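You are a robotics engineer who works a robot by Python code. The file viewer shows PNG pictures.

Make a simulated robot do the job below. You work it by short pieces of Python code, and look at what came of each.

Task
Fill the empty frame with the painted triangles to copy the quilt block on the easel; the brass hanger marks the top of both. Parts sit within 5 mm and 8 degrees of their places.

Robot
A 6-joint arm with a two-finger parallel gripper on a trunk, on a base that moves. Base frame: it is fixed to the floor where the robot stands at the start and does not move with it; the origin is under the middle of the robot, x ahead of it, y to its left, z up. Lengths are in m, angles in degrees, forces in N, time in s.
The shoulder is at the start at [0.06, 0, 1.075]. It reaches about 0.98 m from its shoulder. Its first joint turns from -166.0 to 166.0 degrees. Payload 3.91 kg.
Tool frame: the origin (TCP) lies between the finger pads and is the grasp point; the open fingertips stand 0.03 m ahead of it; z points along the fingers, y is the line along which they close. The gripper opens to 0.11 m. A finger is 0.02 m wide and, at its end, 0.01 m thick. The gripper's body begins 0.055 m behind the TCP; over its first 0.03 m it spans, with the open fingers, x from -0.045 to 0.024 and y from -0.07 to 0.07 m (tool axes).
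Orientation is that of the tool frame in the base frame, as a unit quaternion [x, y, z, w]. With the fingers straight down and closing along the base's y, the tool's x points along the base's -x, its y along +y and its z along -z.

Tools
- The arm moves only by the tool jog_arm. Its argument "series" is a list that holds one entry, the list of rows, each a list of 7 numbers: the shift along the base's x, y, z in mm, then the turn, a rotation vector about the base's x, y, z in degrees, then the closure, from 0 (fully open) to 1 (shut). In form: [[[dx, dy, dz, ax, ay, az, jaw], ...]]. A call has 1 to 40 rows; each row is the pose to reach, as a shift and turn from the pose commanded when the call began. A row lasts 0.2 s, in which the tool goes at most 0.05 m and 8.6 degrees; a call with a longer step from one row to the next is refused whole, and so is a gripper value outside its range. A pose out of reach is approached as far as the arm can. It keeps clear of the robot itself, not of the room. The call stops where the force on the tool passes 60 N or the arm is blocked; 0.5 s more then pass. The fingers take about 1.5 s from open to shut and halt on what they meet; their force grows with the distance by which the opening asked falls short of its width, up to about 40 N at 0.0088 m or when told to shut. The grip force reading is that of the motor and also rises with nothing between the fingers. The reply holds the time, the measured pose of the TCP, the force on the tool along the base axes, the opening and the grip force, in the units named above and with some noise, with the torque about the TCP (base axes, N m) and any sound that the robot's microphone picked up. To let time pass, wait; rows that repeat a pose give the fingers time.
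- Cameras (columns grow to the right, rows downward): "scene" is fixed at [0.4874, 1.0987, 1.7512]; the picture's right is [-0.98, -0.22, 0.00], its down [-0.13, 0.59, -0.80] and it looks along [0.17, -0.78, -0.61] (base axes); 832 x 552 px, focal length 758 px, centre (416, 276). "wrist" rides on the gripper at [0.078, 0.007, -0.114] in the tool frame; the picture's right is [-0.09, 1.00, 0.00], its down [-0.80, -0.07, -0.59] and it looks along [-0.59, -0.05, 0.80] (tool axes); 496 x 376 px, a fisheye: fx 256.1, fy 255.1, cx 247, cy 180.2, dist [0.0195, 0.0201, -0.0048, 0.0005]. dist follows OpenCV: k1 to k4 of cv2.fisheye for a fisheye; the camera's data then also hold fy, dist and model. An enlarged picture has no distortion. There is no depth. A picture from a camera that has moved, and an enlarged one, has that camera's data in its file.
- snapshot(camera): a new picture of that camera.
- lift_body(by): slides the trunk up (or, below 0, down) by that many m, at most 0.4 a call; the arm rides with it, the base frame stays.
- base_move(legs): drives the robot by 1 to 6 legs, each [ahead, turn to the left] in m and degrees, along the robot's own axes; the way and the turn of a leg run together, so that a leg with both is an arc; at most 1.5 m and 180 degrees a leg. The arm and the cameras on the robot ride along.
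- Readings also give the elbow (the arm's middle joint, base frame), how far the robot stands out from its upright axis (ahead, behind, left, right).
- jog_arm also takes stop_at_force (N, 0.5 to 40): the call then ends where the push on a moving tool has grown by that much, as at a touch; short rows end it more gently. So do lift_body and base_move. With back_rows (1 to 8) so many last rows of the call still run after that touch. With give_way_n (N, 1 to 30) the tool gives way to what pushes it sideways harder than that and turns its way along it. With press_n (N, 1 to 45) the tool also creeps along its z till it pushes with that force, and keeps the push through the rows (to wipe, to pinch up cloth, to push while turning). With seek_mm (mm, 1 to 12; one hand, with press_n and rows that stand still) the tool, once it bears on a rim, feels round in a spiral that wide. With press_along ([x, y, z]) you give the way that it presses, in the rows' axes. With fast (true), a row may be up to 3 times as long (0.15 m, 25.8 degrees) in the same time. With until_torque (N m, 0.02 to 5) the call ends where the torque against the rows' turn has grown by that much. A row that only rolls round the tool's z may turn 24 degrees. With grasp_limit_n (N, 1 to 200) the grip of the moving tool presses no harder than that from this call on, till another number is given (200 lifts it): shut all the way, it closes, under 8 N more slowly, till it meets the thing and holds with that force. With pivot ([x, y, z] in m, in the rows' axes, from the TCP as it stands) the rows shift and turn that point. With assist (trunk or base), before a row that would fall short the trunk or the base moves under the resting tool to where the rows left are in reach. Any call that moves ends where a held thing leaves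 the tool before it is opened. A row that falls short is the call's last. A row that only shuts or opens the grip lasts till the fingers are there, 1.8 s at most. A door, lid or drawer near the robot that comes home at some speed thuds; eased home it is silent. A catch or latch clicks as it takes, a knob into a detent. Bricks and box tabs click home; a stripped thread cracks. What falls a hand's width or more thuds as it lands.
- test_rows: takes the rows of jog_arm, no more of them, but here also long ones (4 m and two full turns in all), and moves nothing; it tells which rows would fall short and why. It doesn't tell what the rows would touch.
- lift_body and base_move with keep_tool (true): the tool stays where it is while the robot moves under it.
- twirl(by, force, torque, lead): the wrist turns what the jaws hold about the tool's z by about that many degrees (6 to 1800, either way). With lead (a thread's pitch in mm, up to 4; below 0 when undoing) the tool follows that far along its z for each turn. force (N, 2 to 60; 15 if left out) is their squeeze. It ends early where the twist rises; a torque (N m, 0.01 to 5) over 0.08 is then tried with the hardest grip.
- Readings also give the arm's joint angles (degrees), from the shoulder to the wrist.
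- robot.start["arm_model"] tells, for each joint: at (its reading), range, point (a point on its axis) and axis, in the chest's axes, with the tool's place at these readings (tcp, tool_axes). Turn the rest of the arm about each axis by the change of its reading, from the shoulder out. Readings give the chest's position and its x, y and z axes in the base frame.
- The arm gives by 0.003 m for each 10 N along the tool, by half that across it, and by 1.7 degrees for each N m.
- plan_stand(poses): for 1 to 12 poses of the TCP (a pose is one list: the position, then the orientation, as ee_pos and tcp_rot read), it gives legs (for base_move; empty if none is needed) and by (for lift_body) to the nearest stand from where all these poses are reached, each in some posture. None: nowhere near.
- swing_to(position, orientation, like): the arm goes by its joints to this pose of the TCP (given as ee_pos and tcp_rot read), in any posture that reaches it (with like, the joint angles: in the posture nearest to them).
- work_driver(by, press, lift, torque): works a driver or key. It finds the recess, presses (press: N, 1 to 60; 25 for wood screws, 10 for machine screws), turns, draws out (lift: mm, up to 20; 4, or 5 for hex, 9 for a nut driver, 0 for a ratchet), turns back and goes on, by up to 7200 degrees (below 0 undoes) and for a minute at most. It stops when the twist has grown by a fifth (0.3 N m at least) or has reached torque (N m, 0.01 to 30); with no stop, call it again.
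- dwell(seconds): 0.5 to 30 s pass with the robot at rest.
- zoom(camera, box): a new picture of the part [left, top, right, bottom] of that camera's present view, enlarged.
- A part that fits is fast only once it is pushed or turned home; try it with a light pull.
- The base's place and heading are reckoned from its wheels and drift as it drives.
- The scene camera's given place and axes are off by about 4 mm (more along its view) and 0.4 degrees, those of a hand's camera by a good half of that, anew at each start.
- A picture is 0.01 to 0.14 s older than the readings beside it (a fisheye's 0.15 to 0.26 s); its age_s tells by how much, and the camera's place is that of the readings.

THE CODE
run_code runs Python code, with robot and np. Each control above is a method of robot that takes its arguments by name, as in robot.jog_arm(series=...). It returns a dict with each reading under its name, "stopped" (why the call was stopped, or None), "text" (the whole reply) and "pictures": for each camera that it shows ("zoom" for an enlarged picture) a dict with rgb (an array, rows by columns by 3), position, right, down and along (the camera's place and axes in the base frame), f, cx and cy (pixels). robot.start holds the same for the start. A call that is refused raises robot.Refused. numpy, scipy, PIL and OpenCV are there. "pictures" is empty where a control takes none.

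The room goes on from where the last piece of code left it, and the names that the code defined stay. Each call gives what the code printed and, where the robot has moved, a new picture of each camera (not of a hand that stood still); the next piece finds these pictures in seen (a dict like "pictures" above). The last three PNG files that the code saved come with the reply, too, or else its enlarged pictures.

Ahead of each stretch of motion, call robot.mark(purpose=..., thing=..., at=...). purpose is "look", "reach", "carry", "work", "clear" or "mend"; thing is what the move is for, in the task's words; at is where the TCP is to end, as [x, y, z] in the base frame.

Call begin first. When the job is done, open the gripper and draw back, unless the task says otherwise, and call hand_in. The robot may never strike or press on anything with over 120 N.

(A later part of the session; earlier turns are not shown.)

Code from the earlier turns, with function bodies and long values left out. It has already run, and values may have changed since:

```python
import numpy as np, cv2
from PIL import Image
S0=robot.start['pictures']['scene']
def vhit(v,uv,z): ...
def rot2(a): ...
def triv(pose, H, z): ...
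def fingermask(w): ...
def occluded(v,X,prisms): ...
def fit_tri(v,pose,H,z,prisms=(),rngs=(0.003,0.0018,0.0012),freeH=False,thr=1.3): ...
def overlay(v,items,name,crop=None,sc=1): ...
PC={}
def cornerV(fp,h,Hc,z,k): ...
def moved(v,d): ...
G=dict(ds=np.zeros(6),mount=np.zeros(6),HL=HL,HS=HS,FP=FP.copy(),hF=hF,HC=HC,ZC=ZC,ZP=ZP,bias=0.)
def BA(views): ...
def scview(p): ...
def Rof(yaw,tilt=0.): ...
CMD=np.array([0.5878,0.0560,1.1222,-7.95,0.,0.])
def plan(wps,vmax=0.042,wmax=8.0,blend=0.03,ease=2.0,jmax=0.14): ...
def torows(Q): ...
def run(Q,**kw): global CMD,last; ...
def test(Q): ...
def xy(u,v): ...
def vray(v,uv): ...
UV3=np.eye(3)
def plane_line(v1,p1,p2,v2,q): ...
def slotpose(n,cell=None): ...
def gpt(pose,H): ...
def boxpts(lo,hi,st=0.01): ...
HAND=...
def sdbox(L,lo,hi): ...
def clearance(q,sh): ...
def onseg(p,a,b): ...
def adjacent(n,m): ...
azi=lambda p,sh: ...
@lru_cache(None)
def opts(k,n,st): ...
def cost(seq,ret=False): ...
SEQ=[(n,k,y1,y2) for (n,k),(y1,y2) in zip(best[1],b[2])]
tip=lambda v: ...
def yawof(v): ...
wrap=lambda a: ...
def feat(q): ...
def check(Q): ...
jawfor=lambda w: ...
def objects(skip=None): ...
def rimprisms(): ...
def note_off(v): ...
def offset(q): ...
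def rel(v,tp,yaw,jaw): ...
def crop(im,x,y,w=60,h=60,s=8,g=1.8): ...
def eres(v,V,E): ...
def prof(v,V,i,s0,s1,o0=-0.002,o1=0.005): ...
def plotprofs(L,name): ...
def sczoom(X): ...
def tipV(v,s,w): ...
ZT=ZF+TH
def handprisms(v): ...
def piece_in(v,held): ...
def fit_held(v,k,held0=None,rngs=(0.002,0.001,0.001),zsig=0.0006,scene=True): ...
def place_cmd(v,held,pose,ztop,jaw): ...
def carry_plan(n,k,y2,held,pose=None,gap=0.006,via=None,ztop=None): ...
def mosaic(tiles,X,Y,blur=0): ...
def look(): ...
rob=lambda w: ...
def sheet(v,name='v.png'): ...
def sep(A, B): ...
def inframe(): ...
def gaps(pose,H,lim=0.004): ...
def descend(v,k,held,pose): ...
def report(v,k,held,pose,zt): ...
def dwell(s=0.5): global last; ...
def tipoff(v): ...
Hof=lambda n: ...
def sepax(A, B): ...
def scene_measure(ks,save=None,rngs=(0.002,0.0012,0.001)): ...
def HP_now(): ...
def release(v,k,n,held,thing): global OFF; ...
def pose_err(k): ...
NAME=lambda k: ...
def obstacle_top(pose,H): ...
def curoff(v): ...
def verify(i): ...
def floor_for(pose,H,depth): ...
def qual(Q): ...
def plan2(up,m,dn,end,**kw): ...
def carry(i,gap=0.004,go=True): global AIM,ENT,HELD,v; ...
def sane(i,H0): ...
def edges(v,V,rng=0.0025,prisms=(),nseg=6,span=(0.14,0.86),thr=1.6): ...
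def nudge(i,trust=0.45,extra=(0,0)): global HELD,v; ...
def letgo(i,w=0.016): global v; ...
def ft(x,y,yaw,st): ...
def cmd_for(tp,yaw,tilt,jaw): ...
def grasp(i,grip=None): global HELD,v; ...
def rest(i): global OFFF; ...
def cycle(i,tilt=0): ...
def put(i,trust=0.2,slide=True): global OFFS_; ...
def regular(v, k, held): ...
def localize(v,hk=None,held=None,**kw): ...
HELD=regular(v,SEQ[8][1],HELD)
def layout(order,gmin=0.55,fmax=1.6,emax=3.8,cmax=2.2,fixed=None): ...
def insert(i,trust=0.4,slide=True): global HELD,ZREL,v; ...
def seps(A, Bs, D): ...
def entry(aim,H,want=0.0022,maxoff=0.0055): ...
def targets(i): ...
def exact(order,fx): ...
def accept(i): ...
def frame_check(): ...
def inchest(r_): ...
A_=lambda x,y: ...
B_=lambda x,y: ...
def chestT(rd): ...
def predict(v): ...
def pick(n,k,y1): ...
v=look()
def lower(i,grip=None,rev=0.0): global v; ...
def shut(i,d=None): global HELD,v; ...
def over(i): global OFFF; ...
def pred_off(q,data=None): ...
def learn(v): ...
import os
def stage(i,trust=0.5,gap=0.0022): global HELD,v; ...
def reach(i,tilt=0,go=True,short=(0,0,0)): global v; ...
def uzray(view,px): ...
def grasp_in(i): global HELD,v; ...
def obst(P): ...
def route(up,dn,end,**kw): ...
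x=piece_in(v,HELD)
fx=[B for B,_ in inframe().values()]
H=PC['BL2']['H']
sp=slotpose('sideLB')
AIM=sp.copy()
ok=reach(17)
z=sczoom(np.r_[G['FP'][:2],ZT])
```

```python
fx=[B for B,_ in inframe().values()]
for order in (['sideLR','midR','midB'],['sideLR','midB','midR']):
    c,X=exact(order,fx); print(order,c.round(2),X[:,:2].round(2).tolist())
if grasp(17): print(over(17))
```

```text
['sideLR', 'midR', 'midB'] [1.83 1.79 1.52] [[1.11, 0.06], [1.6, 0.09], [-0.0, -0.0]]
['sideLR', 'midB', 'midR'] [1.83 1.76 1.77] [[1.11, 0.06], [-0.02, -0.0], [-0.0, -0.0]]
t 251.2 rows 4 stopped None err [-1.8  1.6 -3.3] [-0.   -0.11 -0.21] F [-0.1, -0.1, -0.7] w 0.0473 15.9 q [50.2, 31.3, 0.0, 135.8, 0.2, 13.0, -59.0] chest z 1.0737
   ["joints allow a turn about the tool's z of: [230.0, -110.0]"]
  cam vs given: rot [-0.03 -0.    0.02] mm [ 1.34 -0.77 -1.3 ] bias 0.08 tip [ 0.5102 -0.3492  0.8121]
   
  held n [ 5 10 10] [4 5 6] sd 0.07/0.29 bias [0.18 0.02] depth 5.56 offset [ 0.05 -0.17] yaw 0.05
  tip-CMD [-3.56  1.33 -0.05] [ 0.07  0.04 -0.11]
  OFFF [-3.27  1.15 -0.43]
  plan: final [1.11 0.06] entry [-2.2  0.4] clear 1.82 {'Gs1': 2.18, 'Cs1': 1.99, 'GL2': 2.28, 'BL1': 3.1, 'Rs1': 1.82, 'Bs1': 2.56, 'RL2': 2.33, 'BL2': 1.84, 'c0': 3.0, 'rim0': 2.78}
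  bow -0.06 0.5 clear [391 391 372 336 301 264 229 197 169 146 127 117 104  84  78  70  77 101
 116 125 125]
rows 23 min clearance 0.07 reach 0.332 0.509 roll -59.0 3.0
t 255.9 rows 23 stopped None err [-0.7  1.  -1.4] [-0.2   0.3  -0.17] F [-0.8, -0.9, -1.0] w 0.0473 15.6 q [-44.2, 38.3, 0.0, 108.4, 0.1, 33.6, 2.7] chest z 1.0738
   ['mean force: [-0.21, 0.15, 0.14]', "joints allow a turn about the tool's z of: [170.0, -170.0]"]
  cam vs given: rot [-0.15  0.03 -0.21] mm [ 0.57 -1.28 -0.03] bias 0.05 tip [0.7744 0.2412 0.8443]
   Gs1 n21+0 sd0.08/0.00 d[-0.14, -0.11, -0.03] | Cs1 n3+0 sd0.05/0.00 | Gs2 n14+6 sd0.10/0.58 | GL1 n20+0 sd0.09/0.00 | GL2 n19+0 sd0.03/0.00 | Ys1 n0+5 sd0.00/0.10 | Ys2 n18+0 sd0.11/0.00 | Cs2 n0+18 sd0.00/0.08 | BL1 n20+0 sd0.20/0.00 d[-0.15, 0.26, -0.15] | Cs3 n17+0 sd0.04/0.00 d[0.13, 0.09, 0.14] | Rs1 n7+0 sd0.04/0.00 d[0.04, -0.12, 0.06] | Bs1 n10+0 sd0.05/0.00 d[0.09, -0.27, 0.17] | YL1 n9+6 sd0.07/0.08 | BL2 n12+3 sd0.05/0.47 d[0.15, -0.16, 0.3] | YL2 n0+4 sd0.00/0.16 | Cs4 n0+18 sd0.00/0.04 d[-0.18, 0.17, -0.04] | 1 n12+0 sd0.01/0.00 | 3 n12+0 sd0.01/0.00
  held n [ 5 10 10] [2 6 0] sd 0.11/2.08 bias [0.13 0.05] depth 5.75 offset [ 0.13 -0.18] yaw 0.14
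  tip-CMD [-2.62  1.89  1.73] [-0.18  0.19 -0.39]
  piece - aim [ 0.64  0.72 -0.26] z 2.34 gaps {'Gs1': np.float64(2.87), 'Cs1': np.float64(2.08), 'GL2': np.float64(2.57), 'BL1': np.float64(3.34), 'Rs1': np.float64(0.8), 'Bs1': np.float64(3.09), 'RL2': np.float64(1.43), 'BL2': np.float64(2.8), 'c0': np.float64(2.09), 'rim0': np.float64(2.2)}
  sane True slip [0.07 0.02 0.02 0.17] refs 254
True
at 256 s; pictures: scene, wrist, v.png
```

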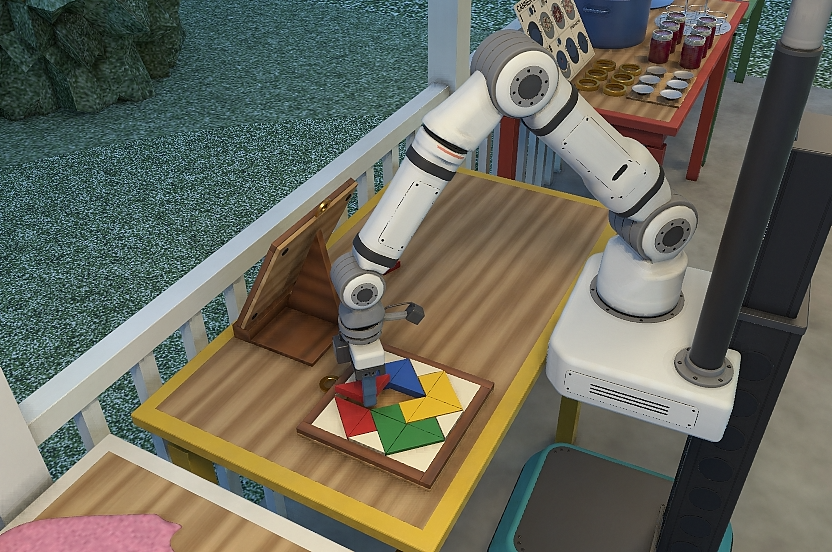

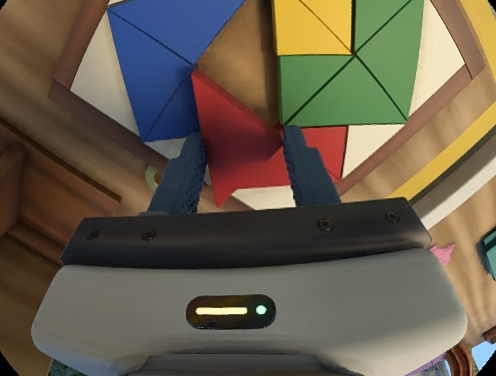

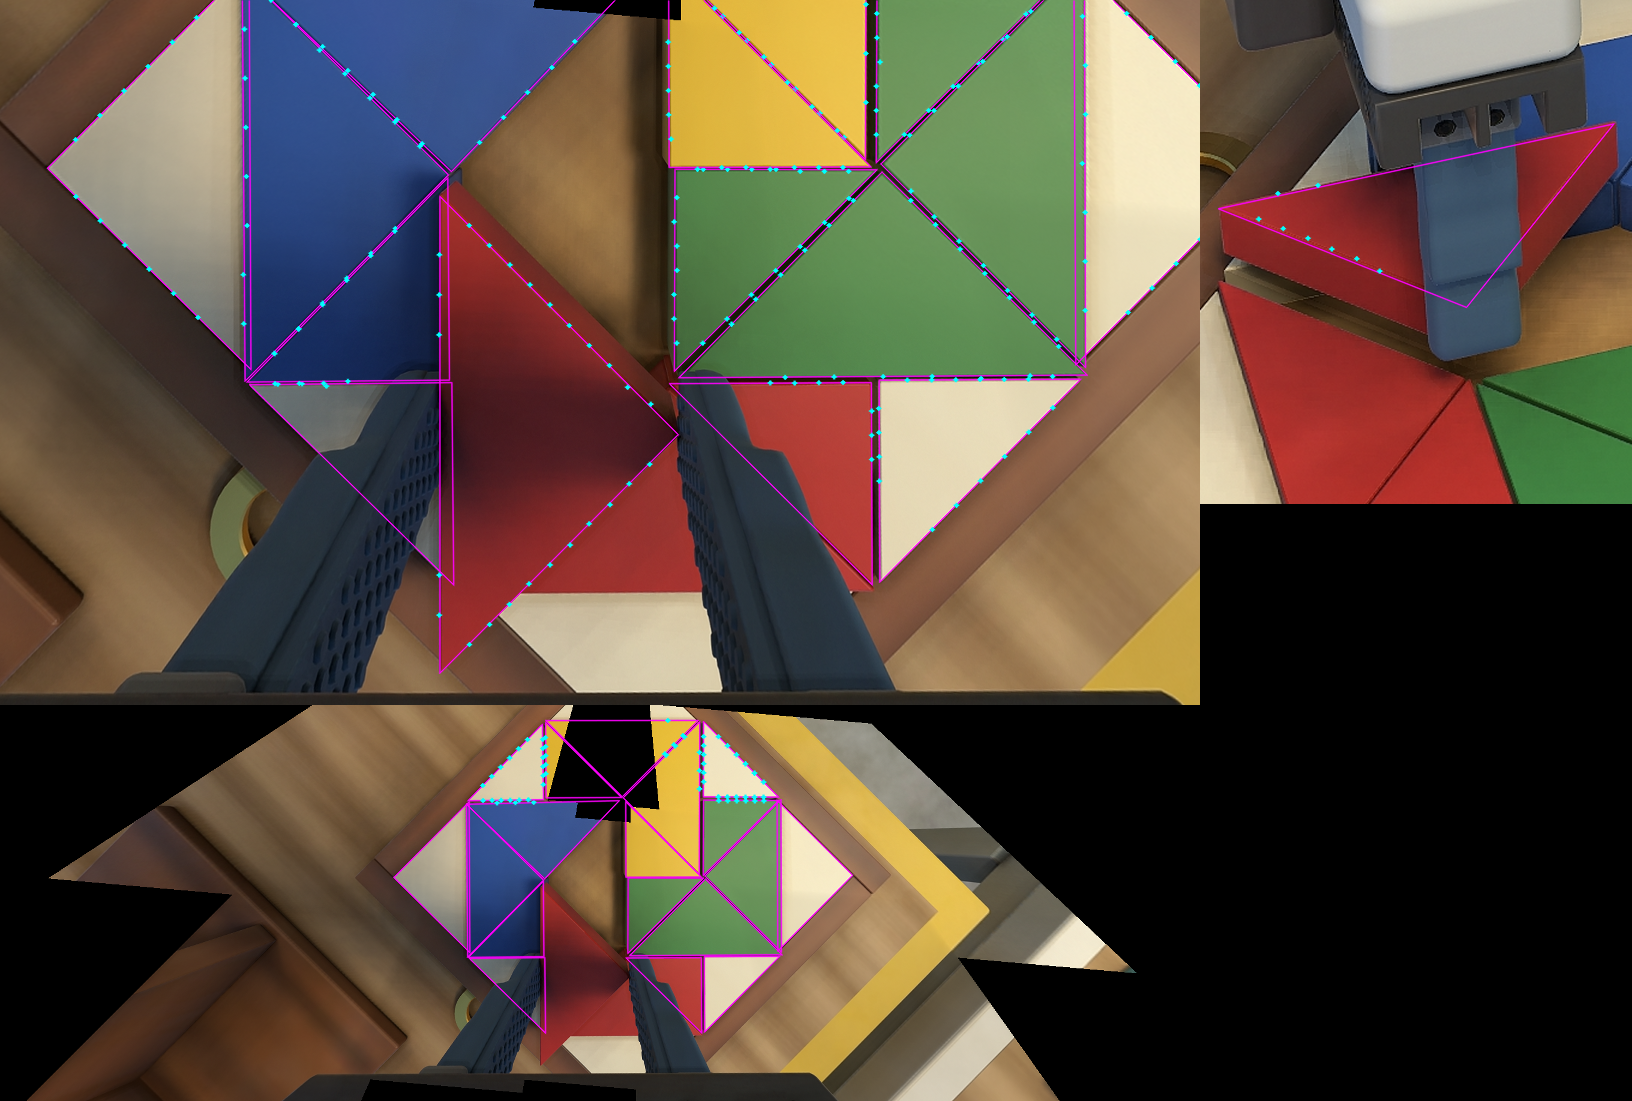

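```python
mb=[s for s in SEQ if s[0]=='midB'][0]; mr=[s for s in SEQ if s[0]=='midR'][0]
SEQ[18:]=[('midB','Bs2',mb[2]+180,mb[3]-180),mr]; print(SEQ[18:])
learn(v); st,e,cm=put(17,trust=0.35)
```

```text
[('midB', 'Bs2', np.float64(117.60483680827258), np.float64(-15.257096840738768)), ('midR', 'Rs2', np.float64(10.27341455762081), np.float64(74.74290315926123))]
  expected [-3.22  1.21 -0.16]
  drop 6.9 move [ -0.34  -0.33 -14.17   0.26]
t 257.9 rows 9 stopped None err [-1.9  1.9 -0.9] [-0.09  0.33  0.15] F [-0.5, 0.2, -0.9] w 0.0473 16.1 q [-44.0, 40.0, 0.0, 108.4, 0.1, 31.9, 2.0] chest z 1.0737
   ['mean force: [0.29, -0.32, -0.21]', "joints allow a turn about the tool's z of: [170.0, -170.0]"]
  cam vs given: rot [-0.16 -0.02 -0.15] mm [ 0.75 -1.07 -1.13] bias 0.06 tip [0.7756 0.2393 0.8289]
   Gs1 n19+0 sd0.08/0.00 | Gs2 n12+6 sd0.08/0.67 | GL1 n20+0 sd0.10/0.00 | GL2 n18+0 sd0.06/0.00 | Ys1 n0+6 sd0.00/0.07 | Ys2 n19+0 sd0.07/0.00 | Cs2 n0+18 sd0.00/0.04 | BL1 n21+0 sd0.17/0.00 | Cs3 n17+0 sd0.01/0.00 | Rs1 n5+0 sd0.02/0.00 d[0.05, -0.13, 0.06] | Bs1 n8+0 sd0.03/0.00 | YL1 n8+7 sd0.15/0.10 | RL2 n3+0 sd0.02/0.00 | BL2 n11+3 sd0.03/0.37 | YL2 n0+4 sd0.00/0.16 | Cs4 n0+18 sd0.00/0.04 d[-0.17, 0.15, -0.03] | 1 n12+0 sd0.02/0.00 | 3 n12+0 sd0.02/0.00
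  held n [ 5 10 10] [2 6 0] sd 0.09/0.69 bias [0.13 0.05] depth 6.03 offset [-0.   -0.13] yaw 0.13
  tip-CMD [-3.24  0.73  0.51] [-0.17  0.18 -0.17]
  piece - aim [-0.29 -0.72  0.21] z 0.29 gaps {'Cs1': np.float64(0.24), 'GL2': np.float64(3.97), 'BL1': np.float64(1.1), 'Rs1': np.float64(2.53), 'Bs1': np.float64(0.85), 'RL2': np.float64(2.79), 'BL2': np.float64(1.16), 'c0': np.float64(1.91), 'rim0': np.float64(0.76)}
  later clearances midB 1.79 midR 1.69 | squeezed []
at 258 s; pictures: scene, wrist, v.png
```

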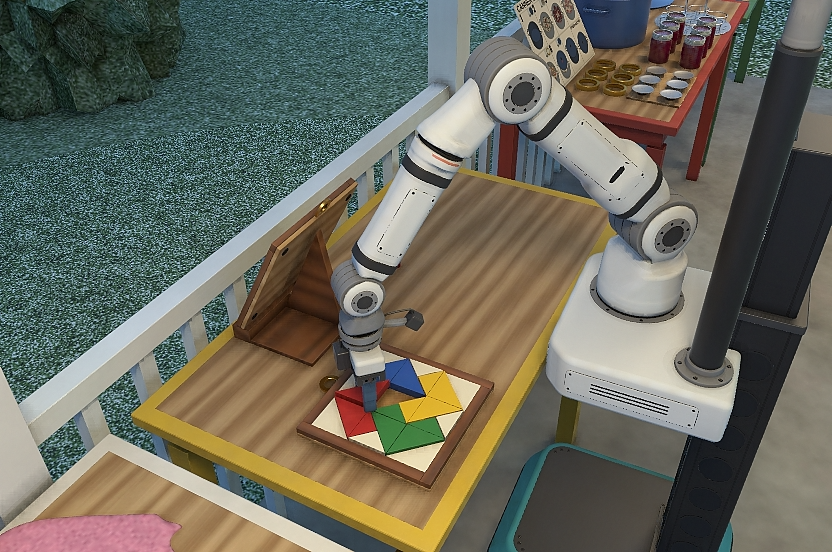

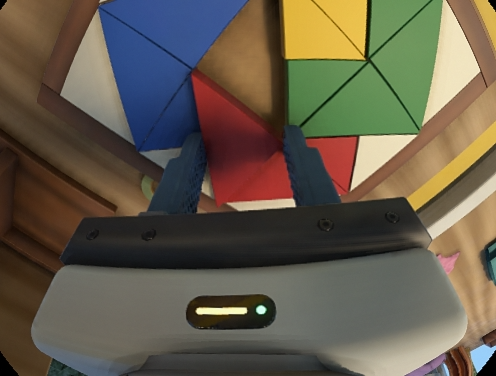

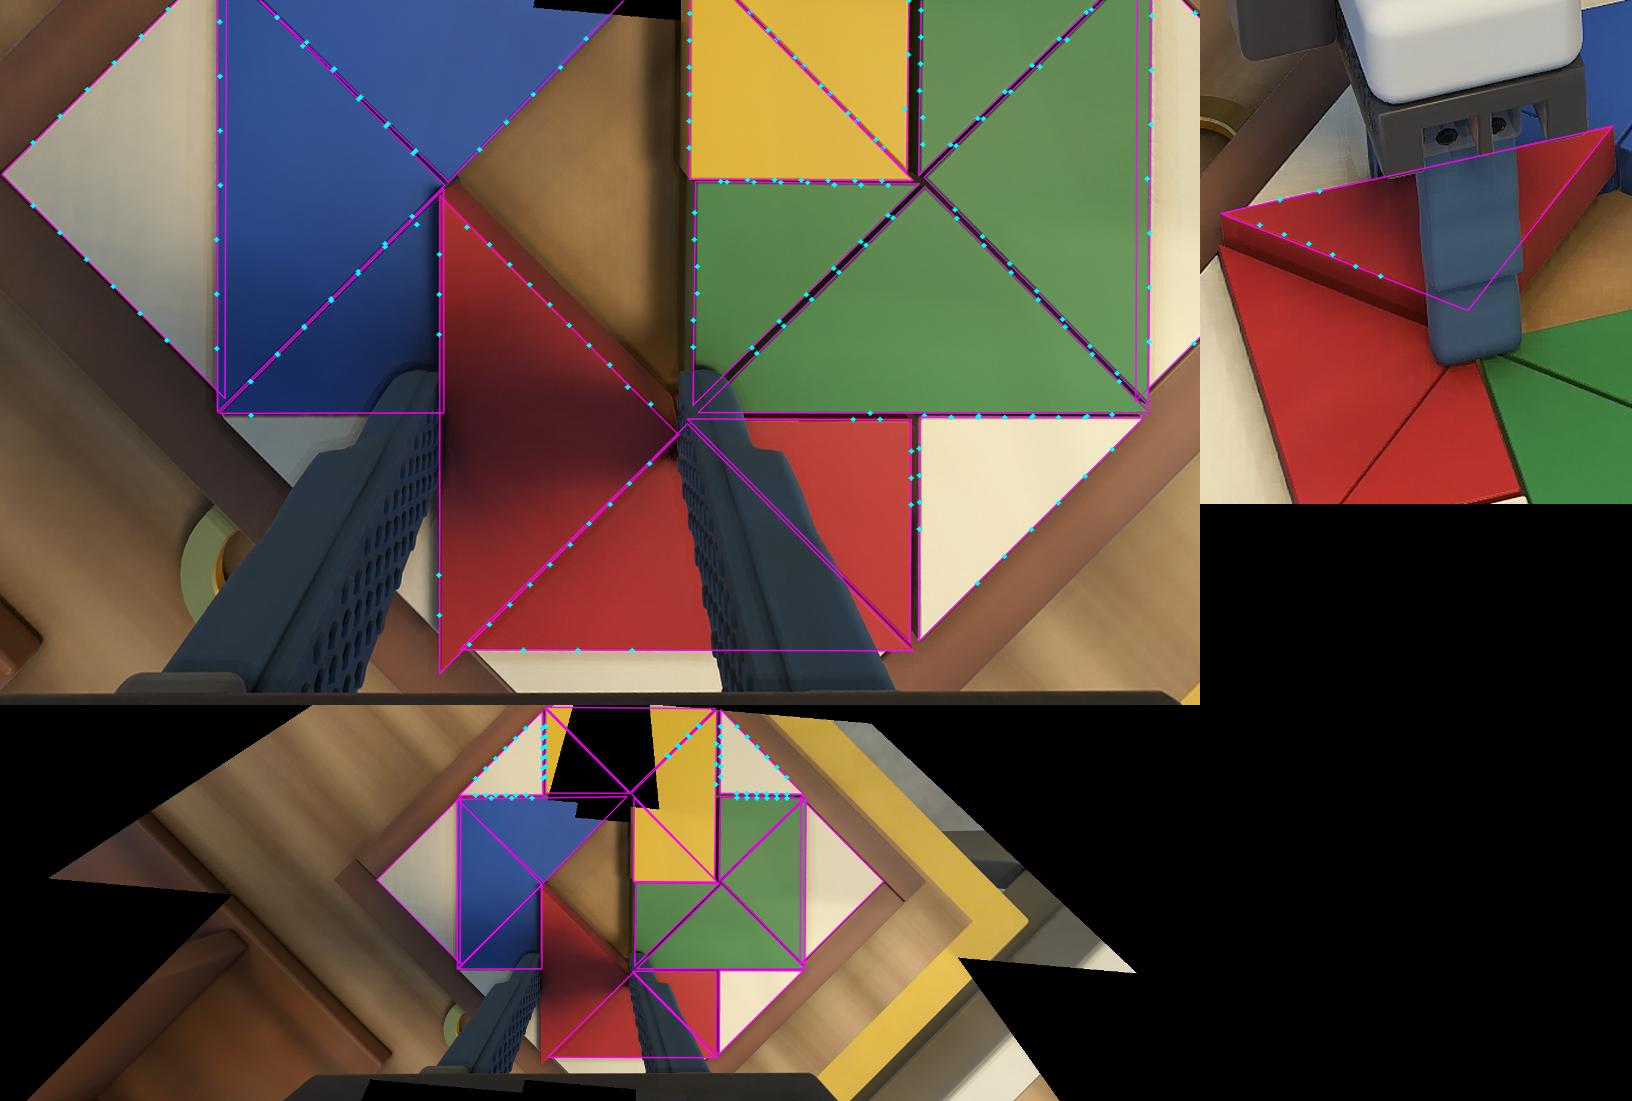

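```python
x=piece_in(v,HELD); fx=[B for B,_ in inframe().values()]; H=PC['RL1']['H']; sp=slotpose('sideLR')
print('now uv',((x[:2]-sp[:2])@UV3[:2,:2]*1000).round(2),'aim uv',((AIM[:2]-sp[:2])@UV3[:2,:2]*1000).round(2))
for du,dv in((0,0),(0.5,1),(0.6,2),(0.3,1.5)):
    p=x[:3].copy(); p[:2]+=UV3[:2,:2]@np.array([du,dv])/1000
    c,X=exact(['midB','midR'],fx+[triv(p,H,0)[:,:2]]); print(du,dv,c.round(2),X[:,:2].round(2).tolist(),{a:float(b) for a,b in gaps(p,H).items() if b<2})
reach(18,go=False)
```

```text
now uv [ 0.97 -0.42] aim uv [1.06 0.35]
0 0 [1.79 1.69] [[-0.08, -0.0], [-0.0, -0.0]] {'Cs1': 0.24, 'BL1': 1.1, 'Bs1': 0.85, 'BL2': 1.16, 'c0': 1.91, 'rim0': 0.76}
0.5 1 [1.92 1.8 ] [[-0.0, -0.0], [-0.0, -0.0]] {'Cs1': 0.59, 'Bs1': 1.2, 'RL2': 1.79, 'c0': 0.91, 'rim0': 0.26}
0.6 2 [2.02 1.87] [[-0.0, -0.0], [-0.0, -0.0]] {'Cs1': 1.22, 'Bs1': 1.83, 'RL2': 0.79, 'c0': 0.05, 'rim0': 0.16}
0.3 1.5 [1.87 1.77] [[-0.0, -0.0], [-0.0, -0.0]] {'Cs1': 1.08, 'Rs1': 1.84, 'Bs1': 1.69, 'RL2': 1.29, 'c0': 0.62, 'rim0': 0.46}
  bow 0.06 0.5 clear [123 117 102  76  59  51  61  74  65  57  64  85 111 138 166 147 128 110
  91  73  53  40  38]
rows 24 min clearance 0.038 reach 0.408 0.701 roll -162.0 2.0
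at 258 s; pictures: none, as the robot has not moved
```

```python
letgo(17); os.remove('r.png')
s0=scview(S0); post=[]
for px in ((430,85),(449,88),(455,97)):
    o,d=vray(s0,px); P=o+d*(0.903-o[2])/d[2]; post.append(P@UV3); print('rail meets post at uvz',(P@UV3).round(3))
pc=PC['Bs2']; q=cmd_for(np.r_[gpt(pc['pose'],pc['H']),pc['z']],SEQ[18][2],0,0.6); P=(HAND@Rof(*q[3:5]).as_matrix().T+q[:3])@UV3; print('hand spans',P.min(0).round(3),P.max(0).round(3))
if P[:,1].min()>max(p[1] for p in post)+0.05:
    ok=reach(18); print(ok)
    if ok: verify(17); scene_measure(['BL2','Bs1','Cs1','RL2','Gs1','Rs1','Ys2','BL1'])
```

```text
t 258.7 rows 1 stopped None err [-1.7  0.7 -0.8] [-0.09  0.33  0.15] F [-0.3, -0.4, -0.1] w 0.0637 0.0 q [-44.0, 39.9, 0.0, 108.3, 0.1, 32.0, 2.0] chest z 1.0737
   ['mean force: [-0.22, -0.11, -0.31]', "joints allow a turn about the tool's z of: [170.0, -170.0]"]
  cam vs given: rot [-0.16  0.06 -0.14] mm [ 1.29 -0.82 -0.9 ] bias 0.07 tip [0.7758 0.2394 0.8297]
   Gs1 n19+0 sd0.07/0.00 | Cs1 n8+0 sd0.11/0.00 d[-0.14, -0.16, -0.63] | Gs2 n12+6 sd0.05/0.75 | GL1 n20+0 sd0.12/0.00 | GL2 n16+0 sd0.06/0.00 | Ys1 n0+6 sd0.00/0.10 | Ys2 n19+0 sd0.08/0.00 | Cs2 n0+18 sd0.00/0.04 | BL1 n21+0 sd0.16/0.00 | RL1 n21+0 sd0.08/0.00 d[0.08, -0.02, 0.5] | Cs3 n12+0 sd0.01/0.00 | Bs1 n14+0 sd0.05/0.00 | YL1 n8+8 sd0.13/0.09 | RL2 n11+0 sd0.11/0.00 | BL2 n11+3 sd0.09/0.26 | YL2 n0+4 sd0.00/0.16 | Cs4 n0+18 sd0.00/0.02 d[-0.15, 0.14, -0.03] | 1 n12+0 sd0.02/0.00 | 3 n12+0 sd0.03/0.00
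  in tool axes: hand moved [ 0.17 -0.03] piece moved [ 0.06 -0.06] turned 0.50
t 259.5 rows 2 stopped None err [-3.2  0.5 -2. ] [-0.06  0.22  0.15] F [-0.2, 0.1, 0.0] w 0.0637 0.0 q [-44.0, 37.6, 0.0, 108.6, 0.1, 33.9, 2.0] chest z 1.0737
   ["joints allow a turn about the tool's z of: [170.0, -170.0]"]
rail meets post at uvz [ 1.114 -0.64   0.903]
rail meets post at uvz [ 1.056 -0.645  0.903]
rail meets post at uvz [ 1.014 -0.597  0.903]
hand spans [ 0.891 -0.369  0.9  ] [ 1.039 -0.209  0.993]
  bow 0.03 0.5 clear [119 109  84  54  36  35  56  46  36  38  63  88 118 149 133 116 101  85
  70  53  40  38]
rows 23 min clearance 0.035 reach 0.434 0.701 roll -162.0 2.0
t 264.2 rows 23 stopped None err [-2.  -0.1 -2.7] [ 0.12  0.2  -0.15] F [0.7, -0.5, -0.6] w 0.049 0.1 q [31.7, 61.8, 0.0, 60.9, -0.2, 57.4, -161.2] chest z 1.0738
   ["joints allow a turn about the tool's z of: [330.0, -10.0]"]
  cam vs given: rot [-0.02 -0.06 -0.14] mm [ 1.15 -0.66 -0.57] bias 0.08 tip [ 0.8489 -0.5153  0.8305]
   Bs2 n21+0 sd0.03/0.00 d[-0.13, 0.07, 0.2]
  tip-CMD [-3.75  2.17  0.59] [-0.1   0.03 -0.24]
  to grasp [ -0.48  -0.21 -17.45]
True
  scene RL1 [8 8 8] mean 0.10 sd 0.08 moved [-0.02  0.2  -0.23]
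   sideLR drop 7.2 shift to apex, along [ 0.12 -0.14] off nominal [ 0.89 -0.48  0.48] {'Cs1': 0.46, 'GL2': 3.77, 'BL1': 1.12, 'Rs1': 2.51, 'Bs1': 0.85, 'RL2': 2.49, 'BL2': 1.32, 'c0': 1.75, 'rim0': 0.91}
  scene BL2 [8 8 8] mean 0.05 sd 0.02 moved [-0.11  0.26 -0.34]
  scene Bs1 [8 8 8] mean -0.07 sd 0.13 moved [ 0.01  0.22 -0.45]
  scene Cs1 [8 8 8] mean 0.08 sd 0.04 moved [-0.    0.05 -0.01]
  scene RL2 [8 8 8] mean 0.01 sd 0.06 moved [ 0.02 -0.01 -0.15]
  scene Gs1 [8 8 8] mean 0.03 sd 0.02 moved [ 0.12  0.13 -0.03]
  scene Rs1 [8 8 8] mean 0.02 sd 0.03 moved [0. 0. 0.]
  scene Ys2 [8 8 8] mean 0.01 sd 0.03 moved [ 0.08  0.1  -0.1 ]
  scene BL1 [8 8 8] mean -0.05 sd 0.06 moved [ 0.17 -0.24  0.14]
at 264 s; pictures: scene, wrist, v.png
```

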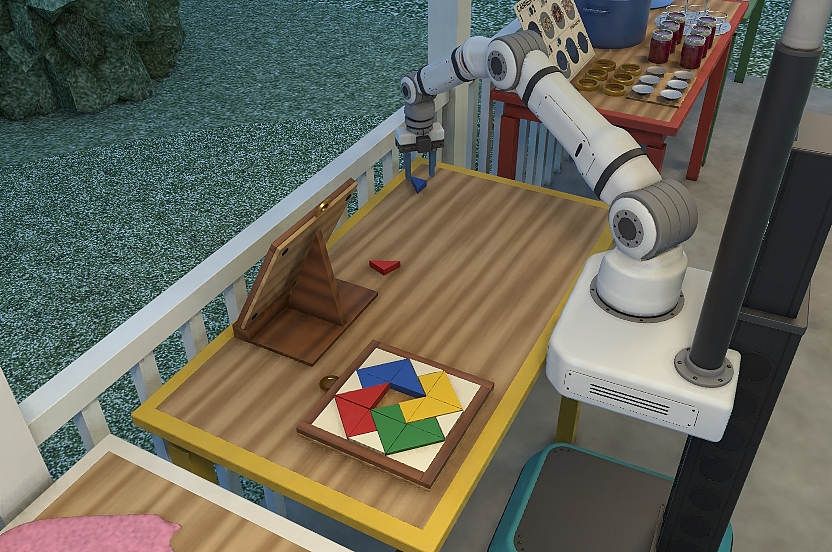

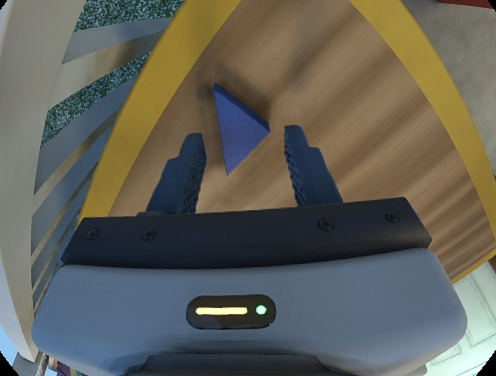

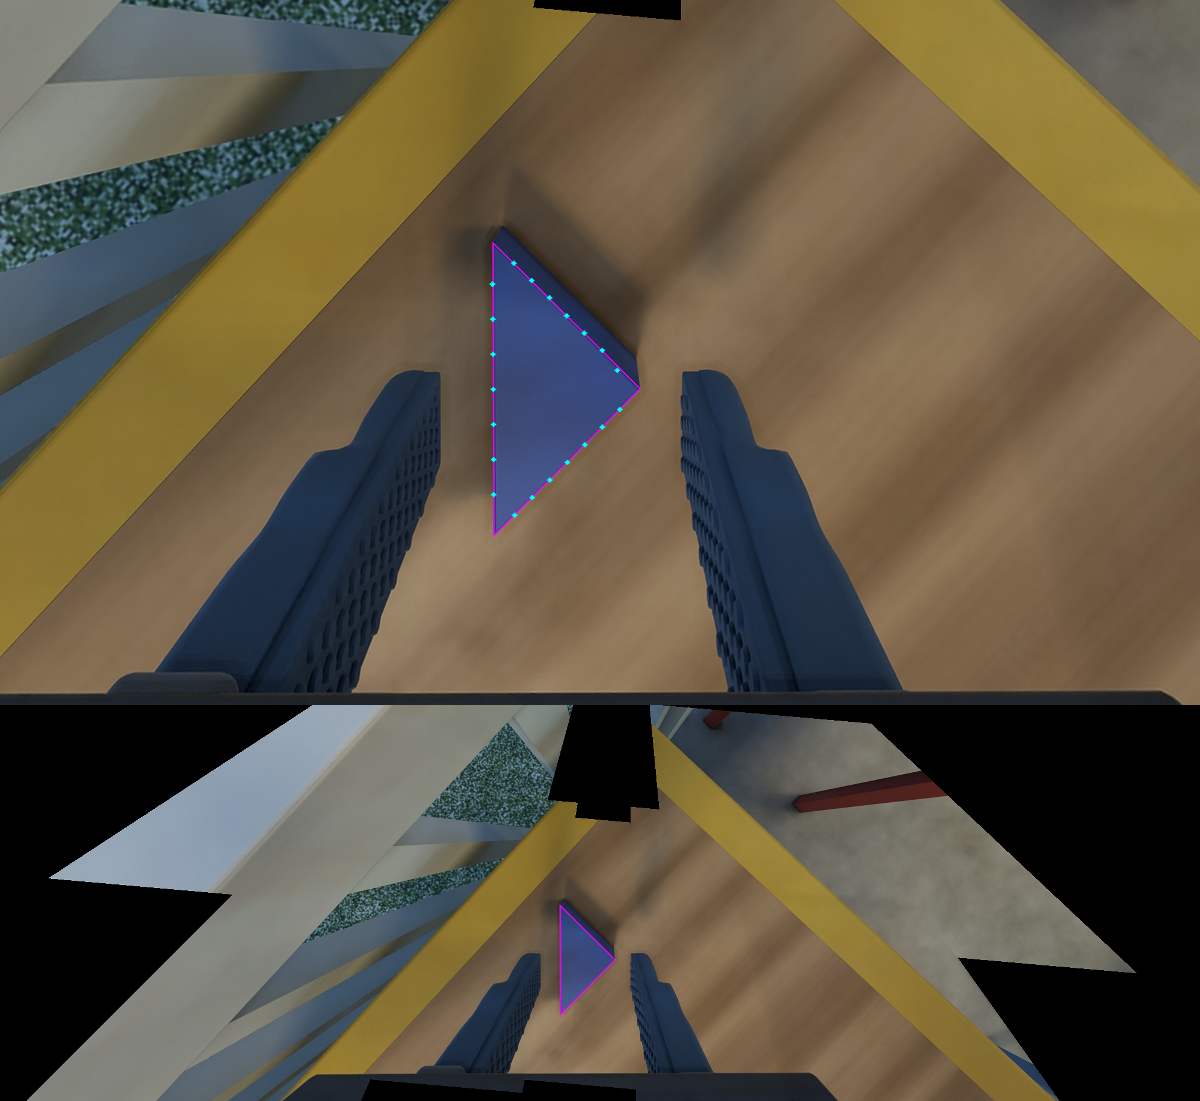

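```python
if grasp(18): print(over(18))
```

```text
t 265.9 rows 4 stopped None err [-0.9 -0.1 -2.7] [0.02 0.26 0.08] F [-0.3, -0.3, 1.1] w 0.0332 14.7 q [31.7, 63.3, 0.0, 60.6, -0.2, 56.2, -161.6] chest z 1.0738
   ["joints allow a turn about the tool's z of: [330.0, -10.0]"]
  cam vs given: rot [-0.01 -0.07 -0.07] mm [ 1.25  0.22 -0.52] bias 0.08 tip [ 0.85   -0.5156  0.8137]
   
  held n [ 3 10 10] [2 8 5] sd 0.03/0.07 bias [0.15 0.03] depth 3.98 offset [ 0.46 -0.11] yaw 0.12
  tip-CMD [-2.46  1.91  0.69] [-0.09  0.05 -0.16]
  OFFF [-3.32  1.09 -0.01]
  plan: final [-0.19 -0.  ] entry [2.  0.7] clear 1.84 {'Gs1': 3.26, 'Ys2': 1.91, 'BL1': 2.07, 'RL1': 1.89, 'Bs1': 2.3, 'YL1': 3.22, 'BL2': 1.84, 'YL2': 3.39}
  bow 0 0.5 clear [ 38  41  59  71  85 100 117 134 142 110  82  63  57  59  68  80  81  94
 114 140 164 169 168]
rows 25 min clearance 0.038 reach 0.413 0.702 roll -162.0 49.0
t 271.1 rows 25 stopped None err [ 0.1  3.  -4. ] [-0.08  0.24 -0.1 ] F [-0.3, 0.0, -0.8] w 0.0332 14.3 q [-46.0, 33.6, 0.0, 119.3, 0.2, 27.3, 49.2] chest z 1.0737
   ['mean force: [-0.2, 0.04, -0.22]', "joints allow a turn about the tool's z of: [120.0, -220.0]"]
  cam vs given: rot [-0.15  0.1  -0.16] mm [ 0.78 -0.88  0.45] bias 0.10 tip [0.7187 0.2222 0.8425]
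   Gs1 n11+0 sd0.06/0.00 d[-0.15, -0.02, 0.12] | Gs2 n15+0 sd0.06/0.00 | GL1 n19+1 sd0.07/0.46 | GL2 n18+0 sd0.15/0.00 | Ys1 n21+0 sd0.06/0.00 d[0.25, -0.03, 0.07] | Ys2 n21+0 sd0.04/0.00 d[-0.2, -0.02, 0.01] | Cs2 n3+0 sd0.04/0.00 | RL1 n3+0 sd0.17/0.00 d[0.09, -0.27, 0.18] | Cs3 n21+0 sd0.08/0.00 | Rs1 n17+0 sd0.07/0.00 | Bs1 n6+0 sd0.14/0.00 | YL1 n18+0 sd0.09/0.00 | RL2 n8+0 sd0.08/0.00 d[0.01, -0.23, 0.05] | BL2 n7+0 sd0.05/0.00 d[-0.31, -0.18, -0.04] | YL2 n19+0 sd0.05/0.00 | Cs4 n21+0 sd0.03/0.00 | 0 n3+0 sd0.10/0.00 | 1 n6+7 sd0.02/0.13 | 2 n6+7 sd0.59/0.08
  held n [ 3 10 10] [2 0 6] sd 0.07/1.28 bias [0.12 0.04] depth 4.17 offset [ 0.51 -0.19] yaw 0.29
  tip-CMD [-1.03  2.36 -1.22] [-0.12  0.21 -0.21]
  piece - aim [ 2.31  1.23 -0.07] z -1.03 gaps {'Gs1': np.float64(3.37), 'Ys2': np.float64(2.1), 'BL1': np.float64(3.82), 'RL1': np.float64(-0.03), 'Bs1': np.float64(2.2), 'BL2': np.float64(3.59)}
  sane True slip [ 0.03 -0.06  0.04  0.17] refs 258
True
at 271 s; pictures: scene, wrist, v.png
```

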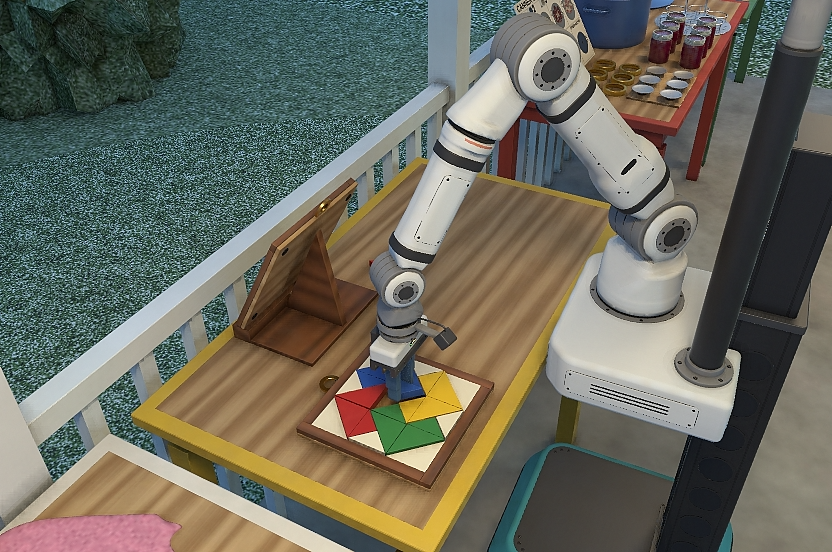

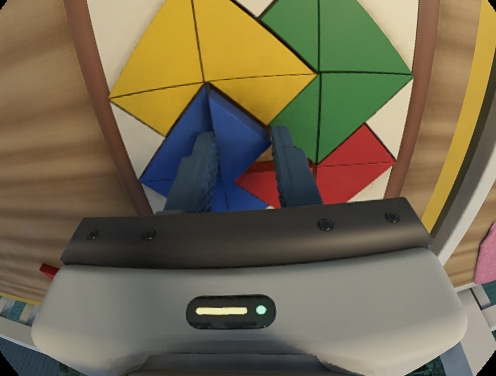

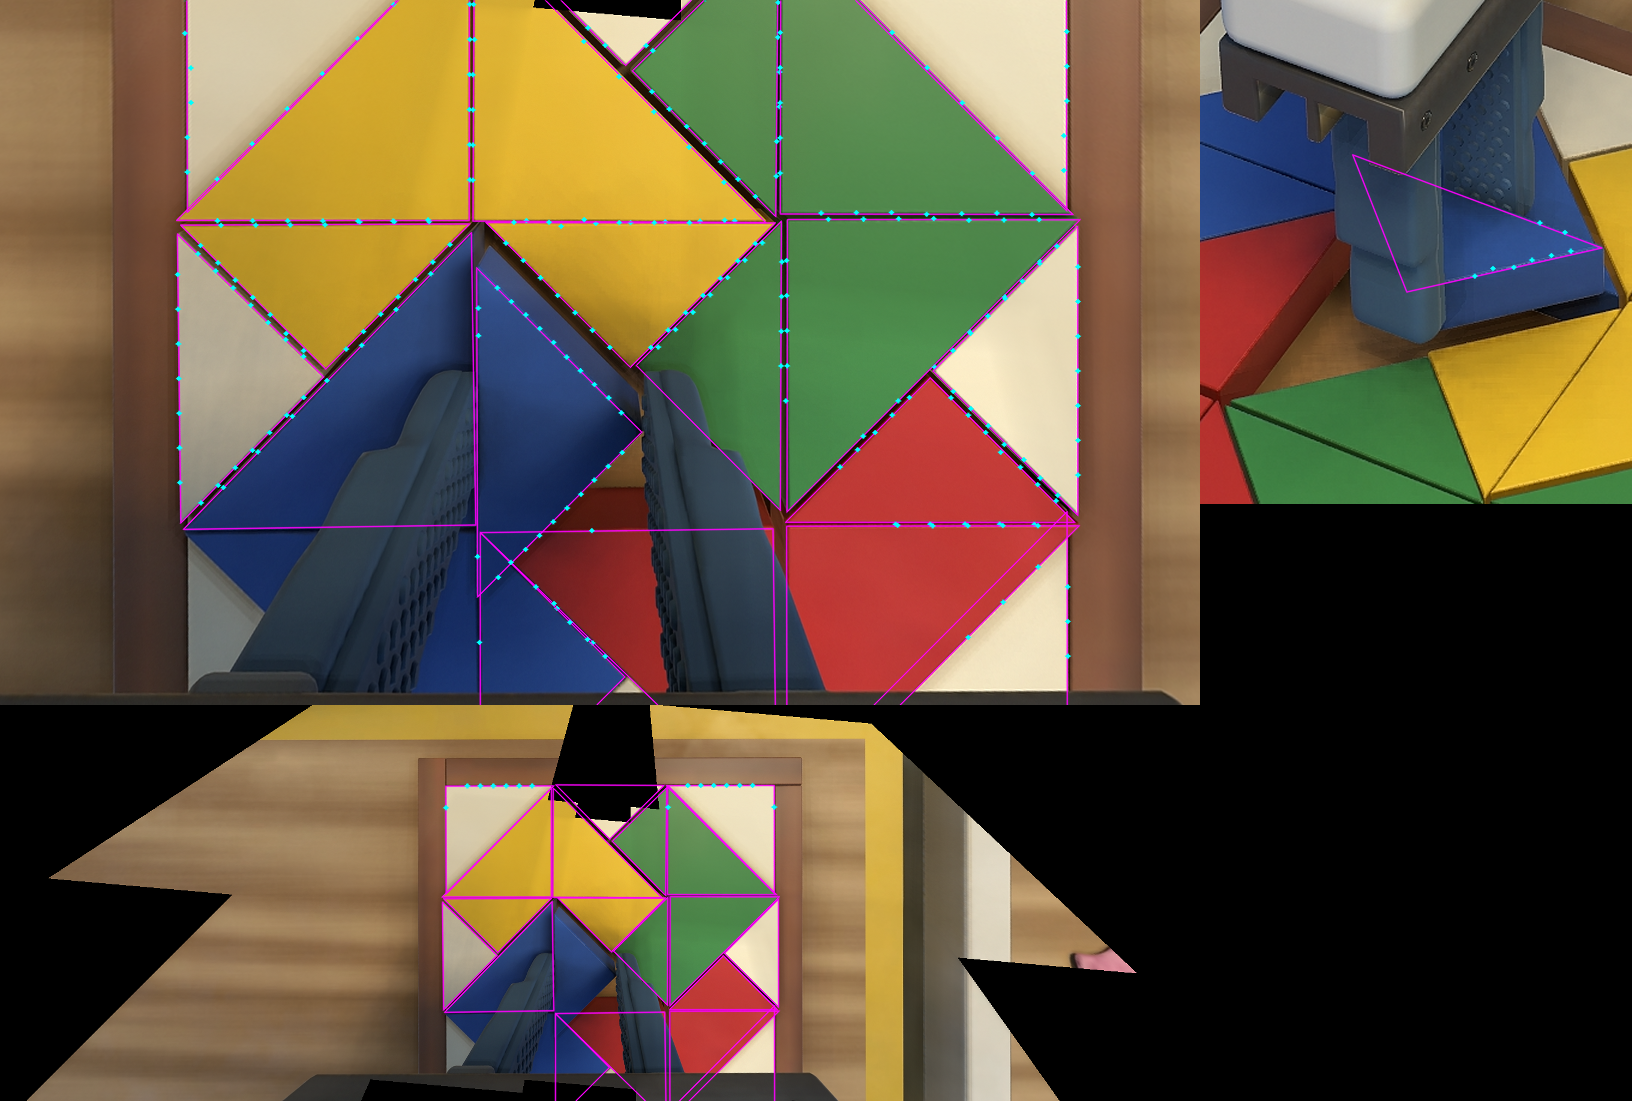

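```python
learn(v); e=stage(18,trust=0.4); print(pred_off(CMD)*1000)
g=gaps(piece_in(v,HELD)[:3],PC['Bs2']['H'])
AIM[:2]+=UV3[:2,:2]@np.array([-0.0005,-0.0004]); print('aim gaps',gaps(AIM,PC['Bs2']['H']))
if min(g.values())>0.8: st,e,cm=put(18,trust=0.4)
```

```text
stage [-1.04 -0.5  -2.39  0.07]
t 271.9 rows 3 stopped None err [-1.   1.2 -4. ] [-0.21  0.14  0.06] F [-0.4, 0.4, -0.4] w 0.0332 14.7 q [-46.0, 33.7, 0.0, 119.7, 0.1, 26.7, 49.2] chest z 1.0737
   ['mean force: [0.57, -0.18, -0.03]', "joints allow a turn about the tool's z of: [120.0, -220.0]"]
  cam vs given: rot [-0.12  0.1  -0.18] mm [ 1.25 -0.67 -1.33] bias 0.10 tip [0.717  0.2209 0.8397]
   Gs1 n11+0 sd0.05/0.00 | Gs2 n17+0 sd0.08/0.00 | GL1 n19+0 sd0.05/0.00 | GL2 n18+0 sd0.14/0.00 | Ys1 n21+0 sd0.06/0.00 | Ys2 n20+0 sd0.11/0.00 | Cs2 n4+0 sd0.01/0.00 | RL1 n4+0 sd0.19/0.00 d[0.08, -0.25, 0.12] | Cs3 n21+0 sd0.07/0.00 | Rs1 n18+0 sd0.10/0.00 | Bs1 n7+0 sd0.12/0.00 | YL1 n18+0 sd0.07/0.00 | RL2 n8+0 sd0.04/0.00 | BL2 n7+0 sd0.05/0.00 d[-0.27, -0.16, -0.02] | YL2 n19+0 sd0.04/0.00 | Cs4 n21+0 sd0.03/0.00 | 1 n6+6 sd0.04/0.24 | 2 n6+6 sd0.68/0.03
  held n [ 3 10 10] [2 0 6] sd 0.07/0.53 bias [0.09 0.04] depth 4.30 offset [ 0.44 -0.15] yaw 0.28
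  tip-CMD [-1.78  1.59 -1.61] [-0.11  0.21 -0.21]
  piece - aim [ 0.48 -0.02  0.  ] z -0.89 gaps {'Gs1': np.float64(3.53), 'Ys2': np.float64(2.26), 'BL1': np.float64(2.18), 'RL1': np.float64(1.42), 'Bs1': np.float64(2.04), 'YL1': np.float64(3.4), 'BL2': np.float64(1.94), 'YL2': np.float64(3.65)}
[-3.0931249   1.18575984 -0.26496911]
aim gaps {'Gs1': np.float64(2.84), 'Ys1': np.float64(1.78), 'Ys2': np.float64(1.56), 'Bs1': np.float64(3.58), 'YL1': np.float64(0.7), 'BL2': np.float64(0.27), 'YL2': np.float64(1.94)}
  expected [-3.09  1.19 -0.26]
  drop 5.5 move [  0.31   0.26 -11.62  -0.  ]
t 273.9 rows 9 stopped None err [-1.7  0.9 -2.2] [-0.21  0.14  0.06] F [-0.1, -0.2, -0.2] w 0.0332 13.9 q [-46.1, 34.7, 0.0, 120.4, 0.2, 25.0, 49.2] chest z 1.0737
   ['mean force: [-0.27, 0.2, -0.32]', "joints allow a turn about the tool's z of: [120.0, -220.0]"]
  cam vs given: rot [-0.12  0.11 -0.08] mm [ 1.66 -0.04 -0.13] bias 0.08 tip [0.7138 0.2196 0.8294]
   Gs1 n9+0 sd0.04/0.00 | Gs2 n17+1 sd0.05/0.27 | GL1 n19+0 sd0.06/0.00 | GL2 n18+0 sd0.14/0.00 | Ys1 n21+0 sd0.03/0.00 | Ys2 n12+0 sd0.03/0.00 | Cs2 n6+0 sd0.01/0.00 | RL1 n4+0 sd0.08/0.00 | Cs3 n21+0 sd0.05/0.00 | Rs1 n17+0 sd0.17/0.00 d[0.1, -0.14, -0.12] | Bs1 n4+0 sd0.19/0.00 | YL1 n18+0 sd0.20/0.00 | RL2 n6+0 sd0.03/0.00 | YL2 n19+0 sd0.06/0.00 | Cs4 n21+0 sd0.04/0.00 | 1 n6+6 sd0.05/0.26 | 2 n6+6 sd0.04/0.02
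  held n [ 3 10 10] [2 0 6] sd 0.08/1.60 bias [0.08 0.05] depth 4.38 offset [ 0.33 -0.13] yaw 0.31
  tip-CMD [-2.67  0.93 -0.38] [-0.12  0.21 -0.16]
  piece - aim [-0.19 -0.39  0.05] z 0.51 gaps {'Gs1': np.float64(3.09), 'Ys1': np.float64(1.33), 'Ys2': np.float64(1.69), 'Bs1': np.float64(3.92), 'YL1': np.float64(0.71), 'BL2': np.float64(-0.12), 'YL2': np.float64(1.5)}
  later clearances midR 1.74 | squeezed []
at 274 s; pictures: scene, wrist, v.png
```

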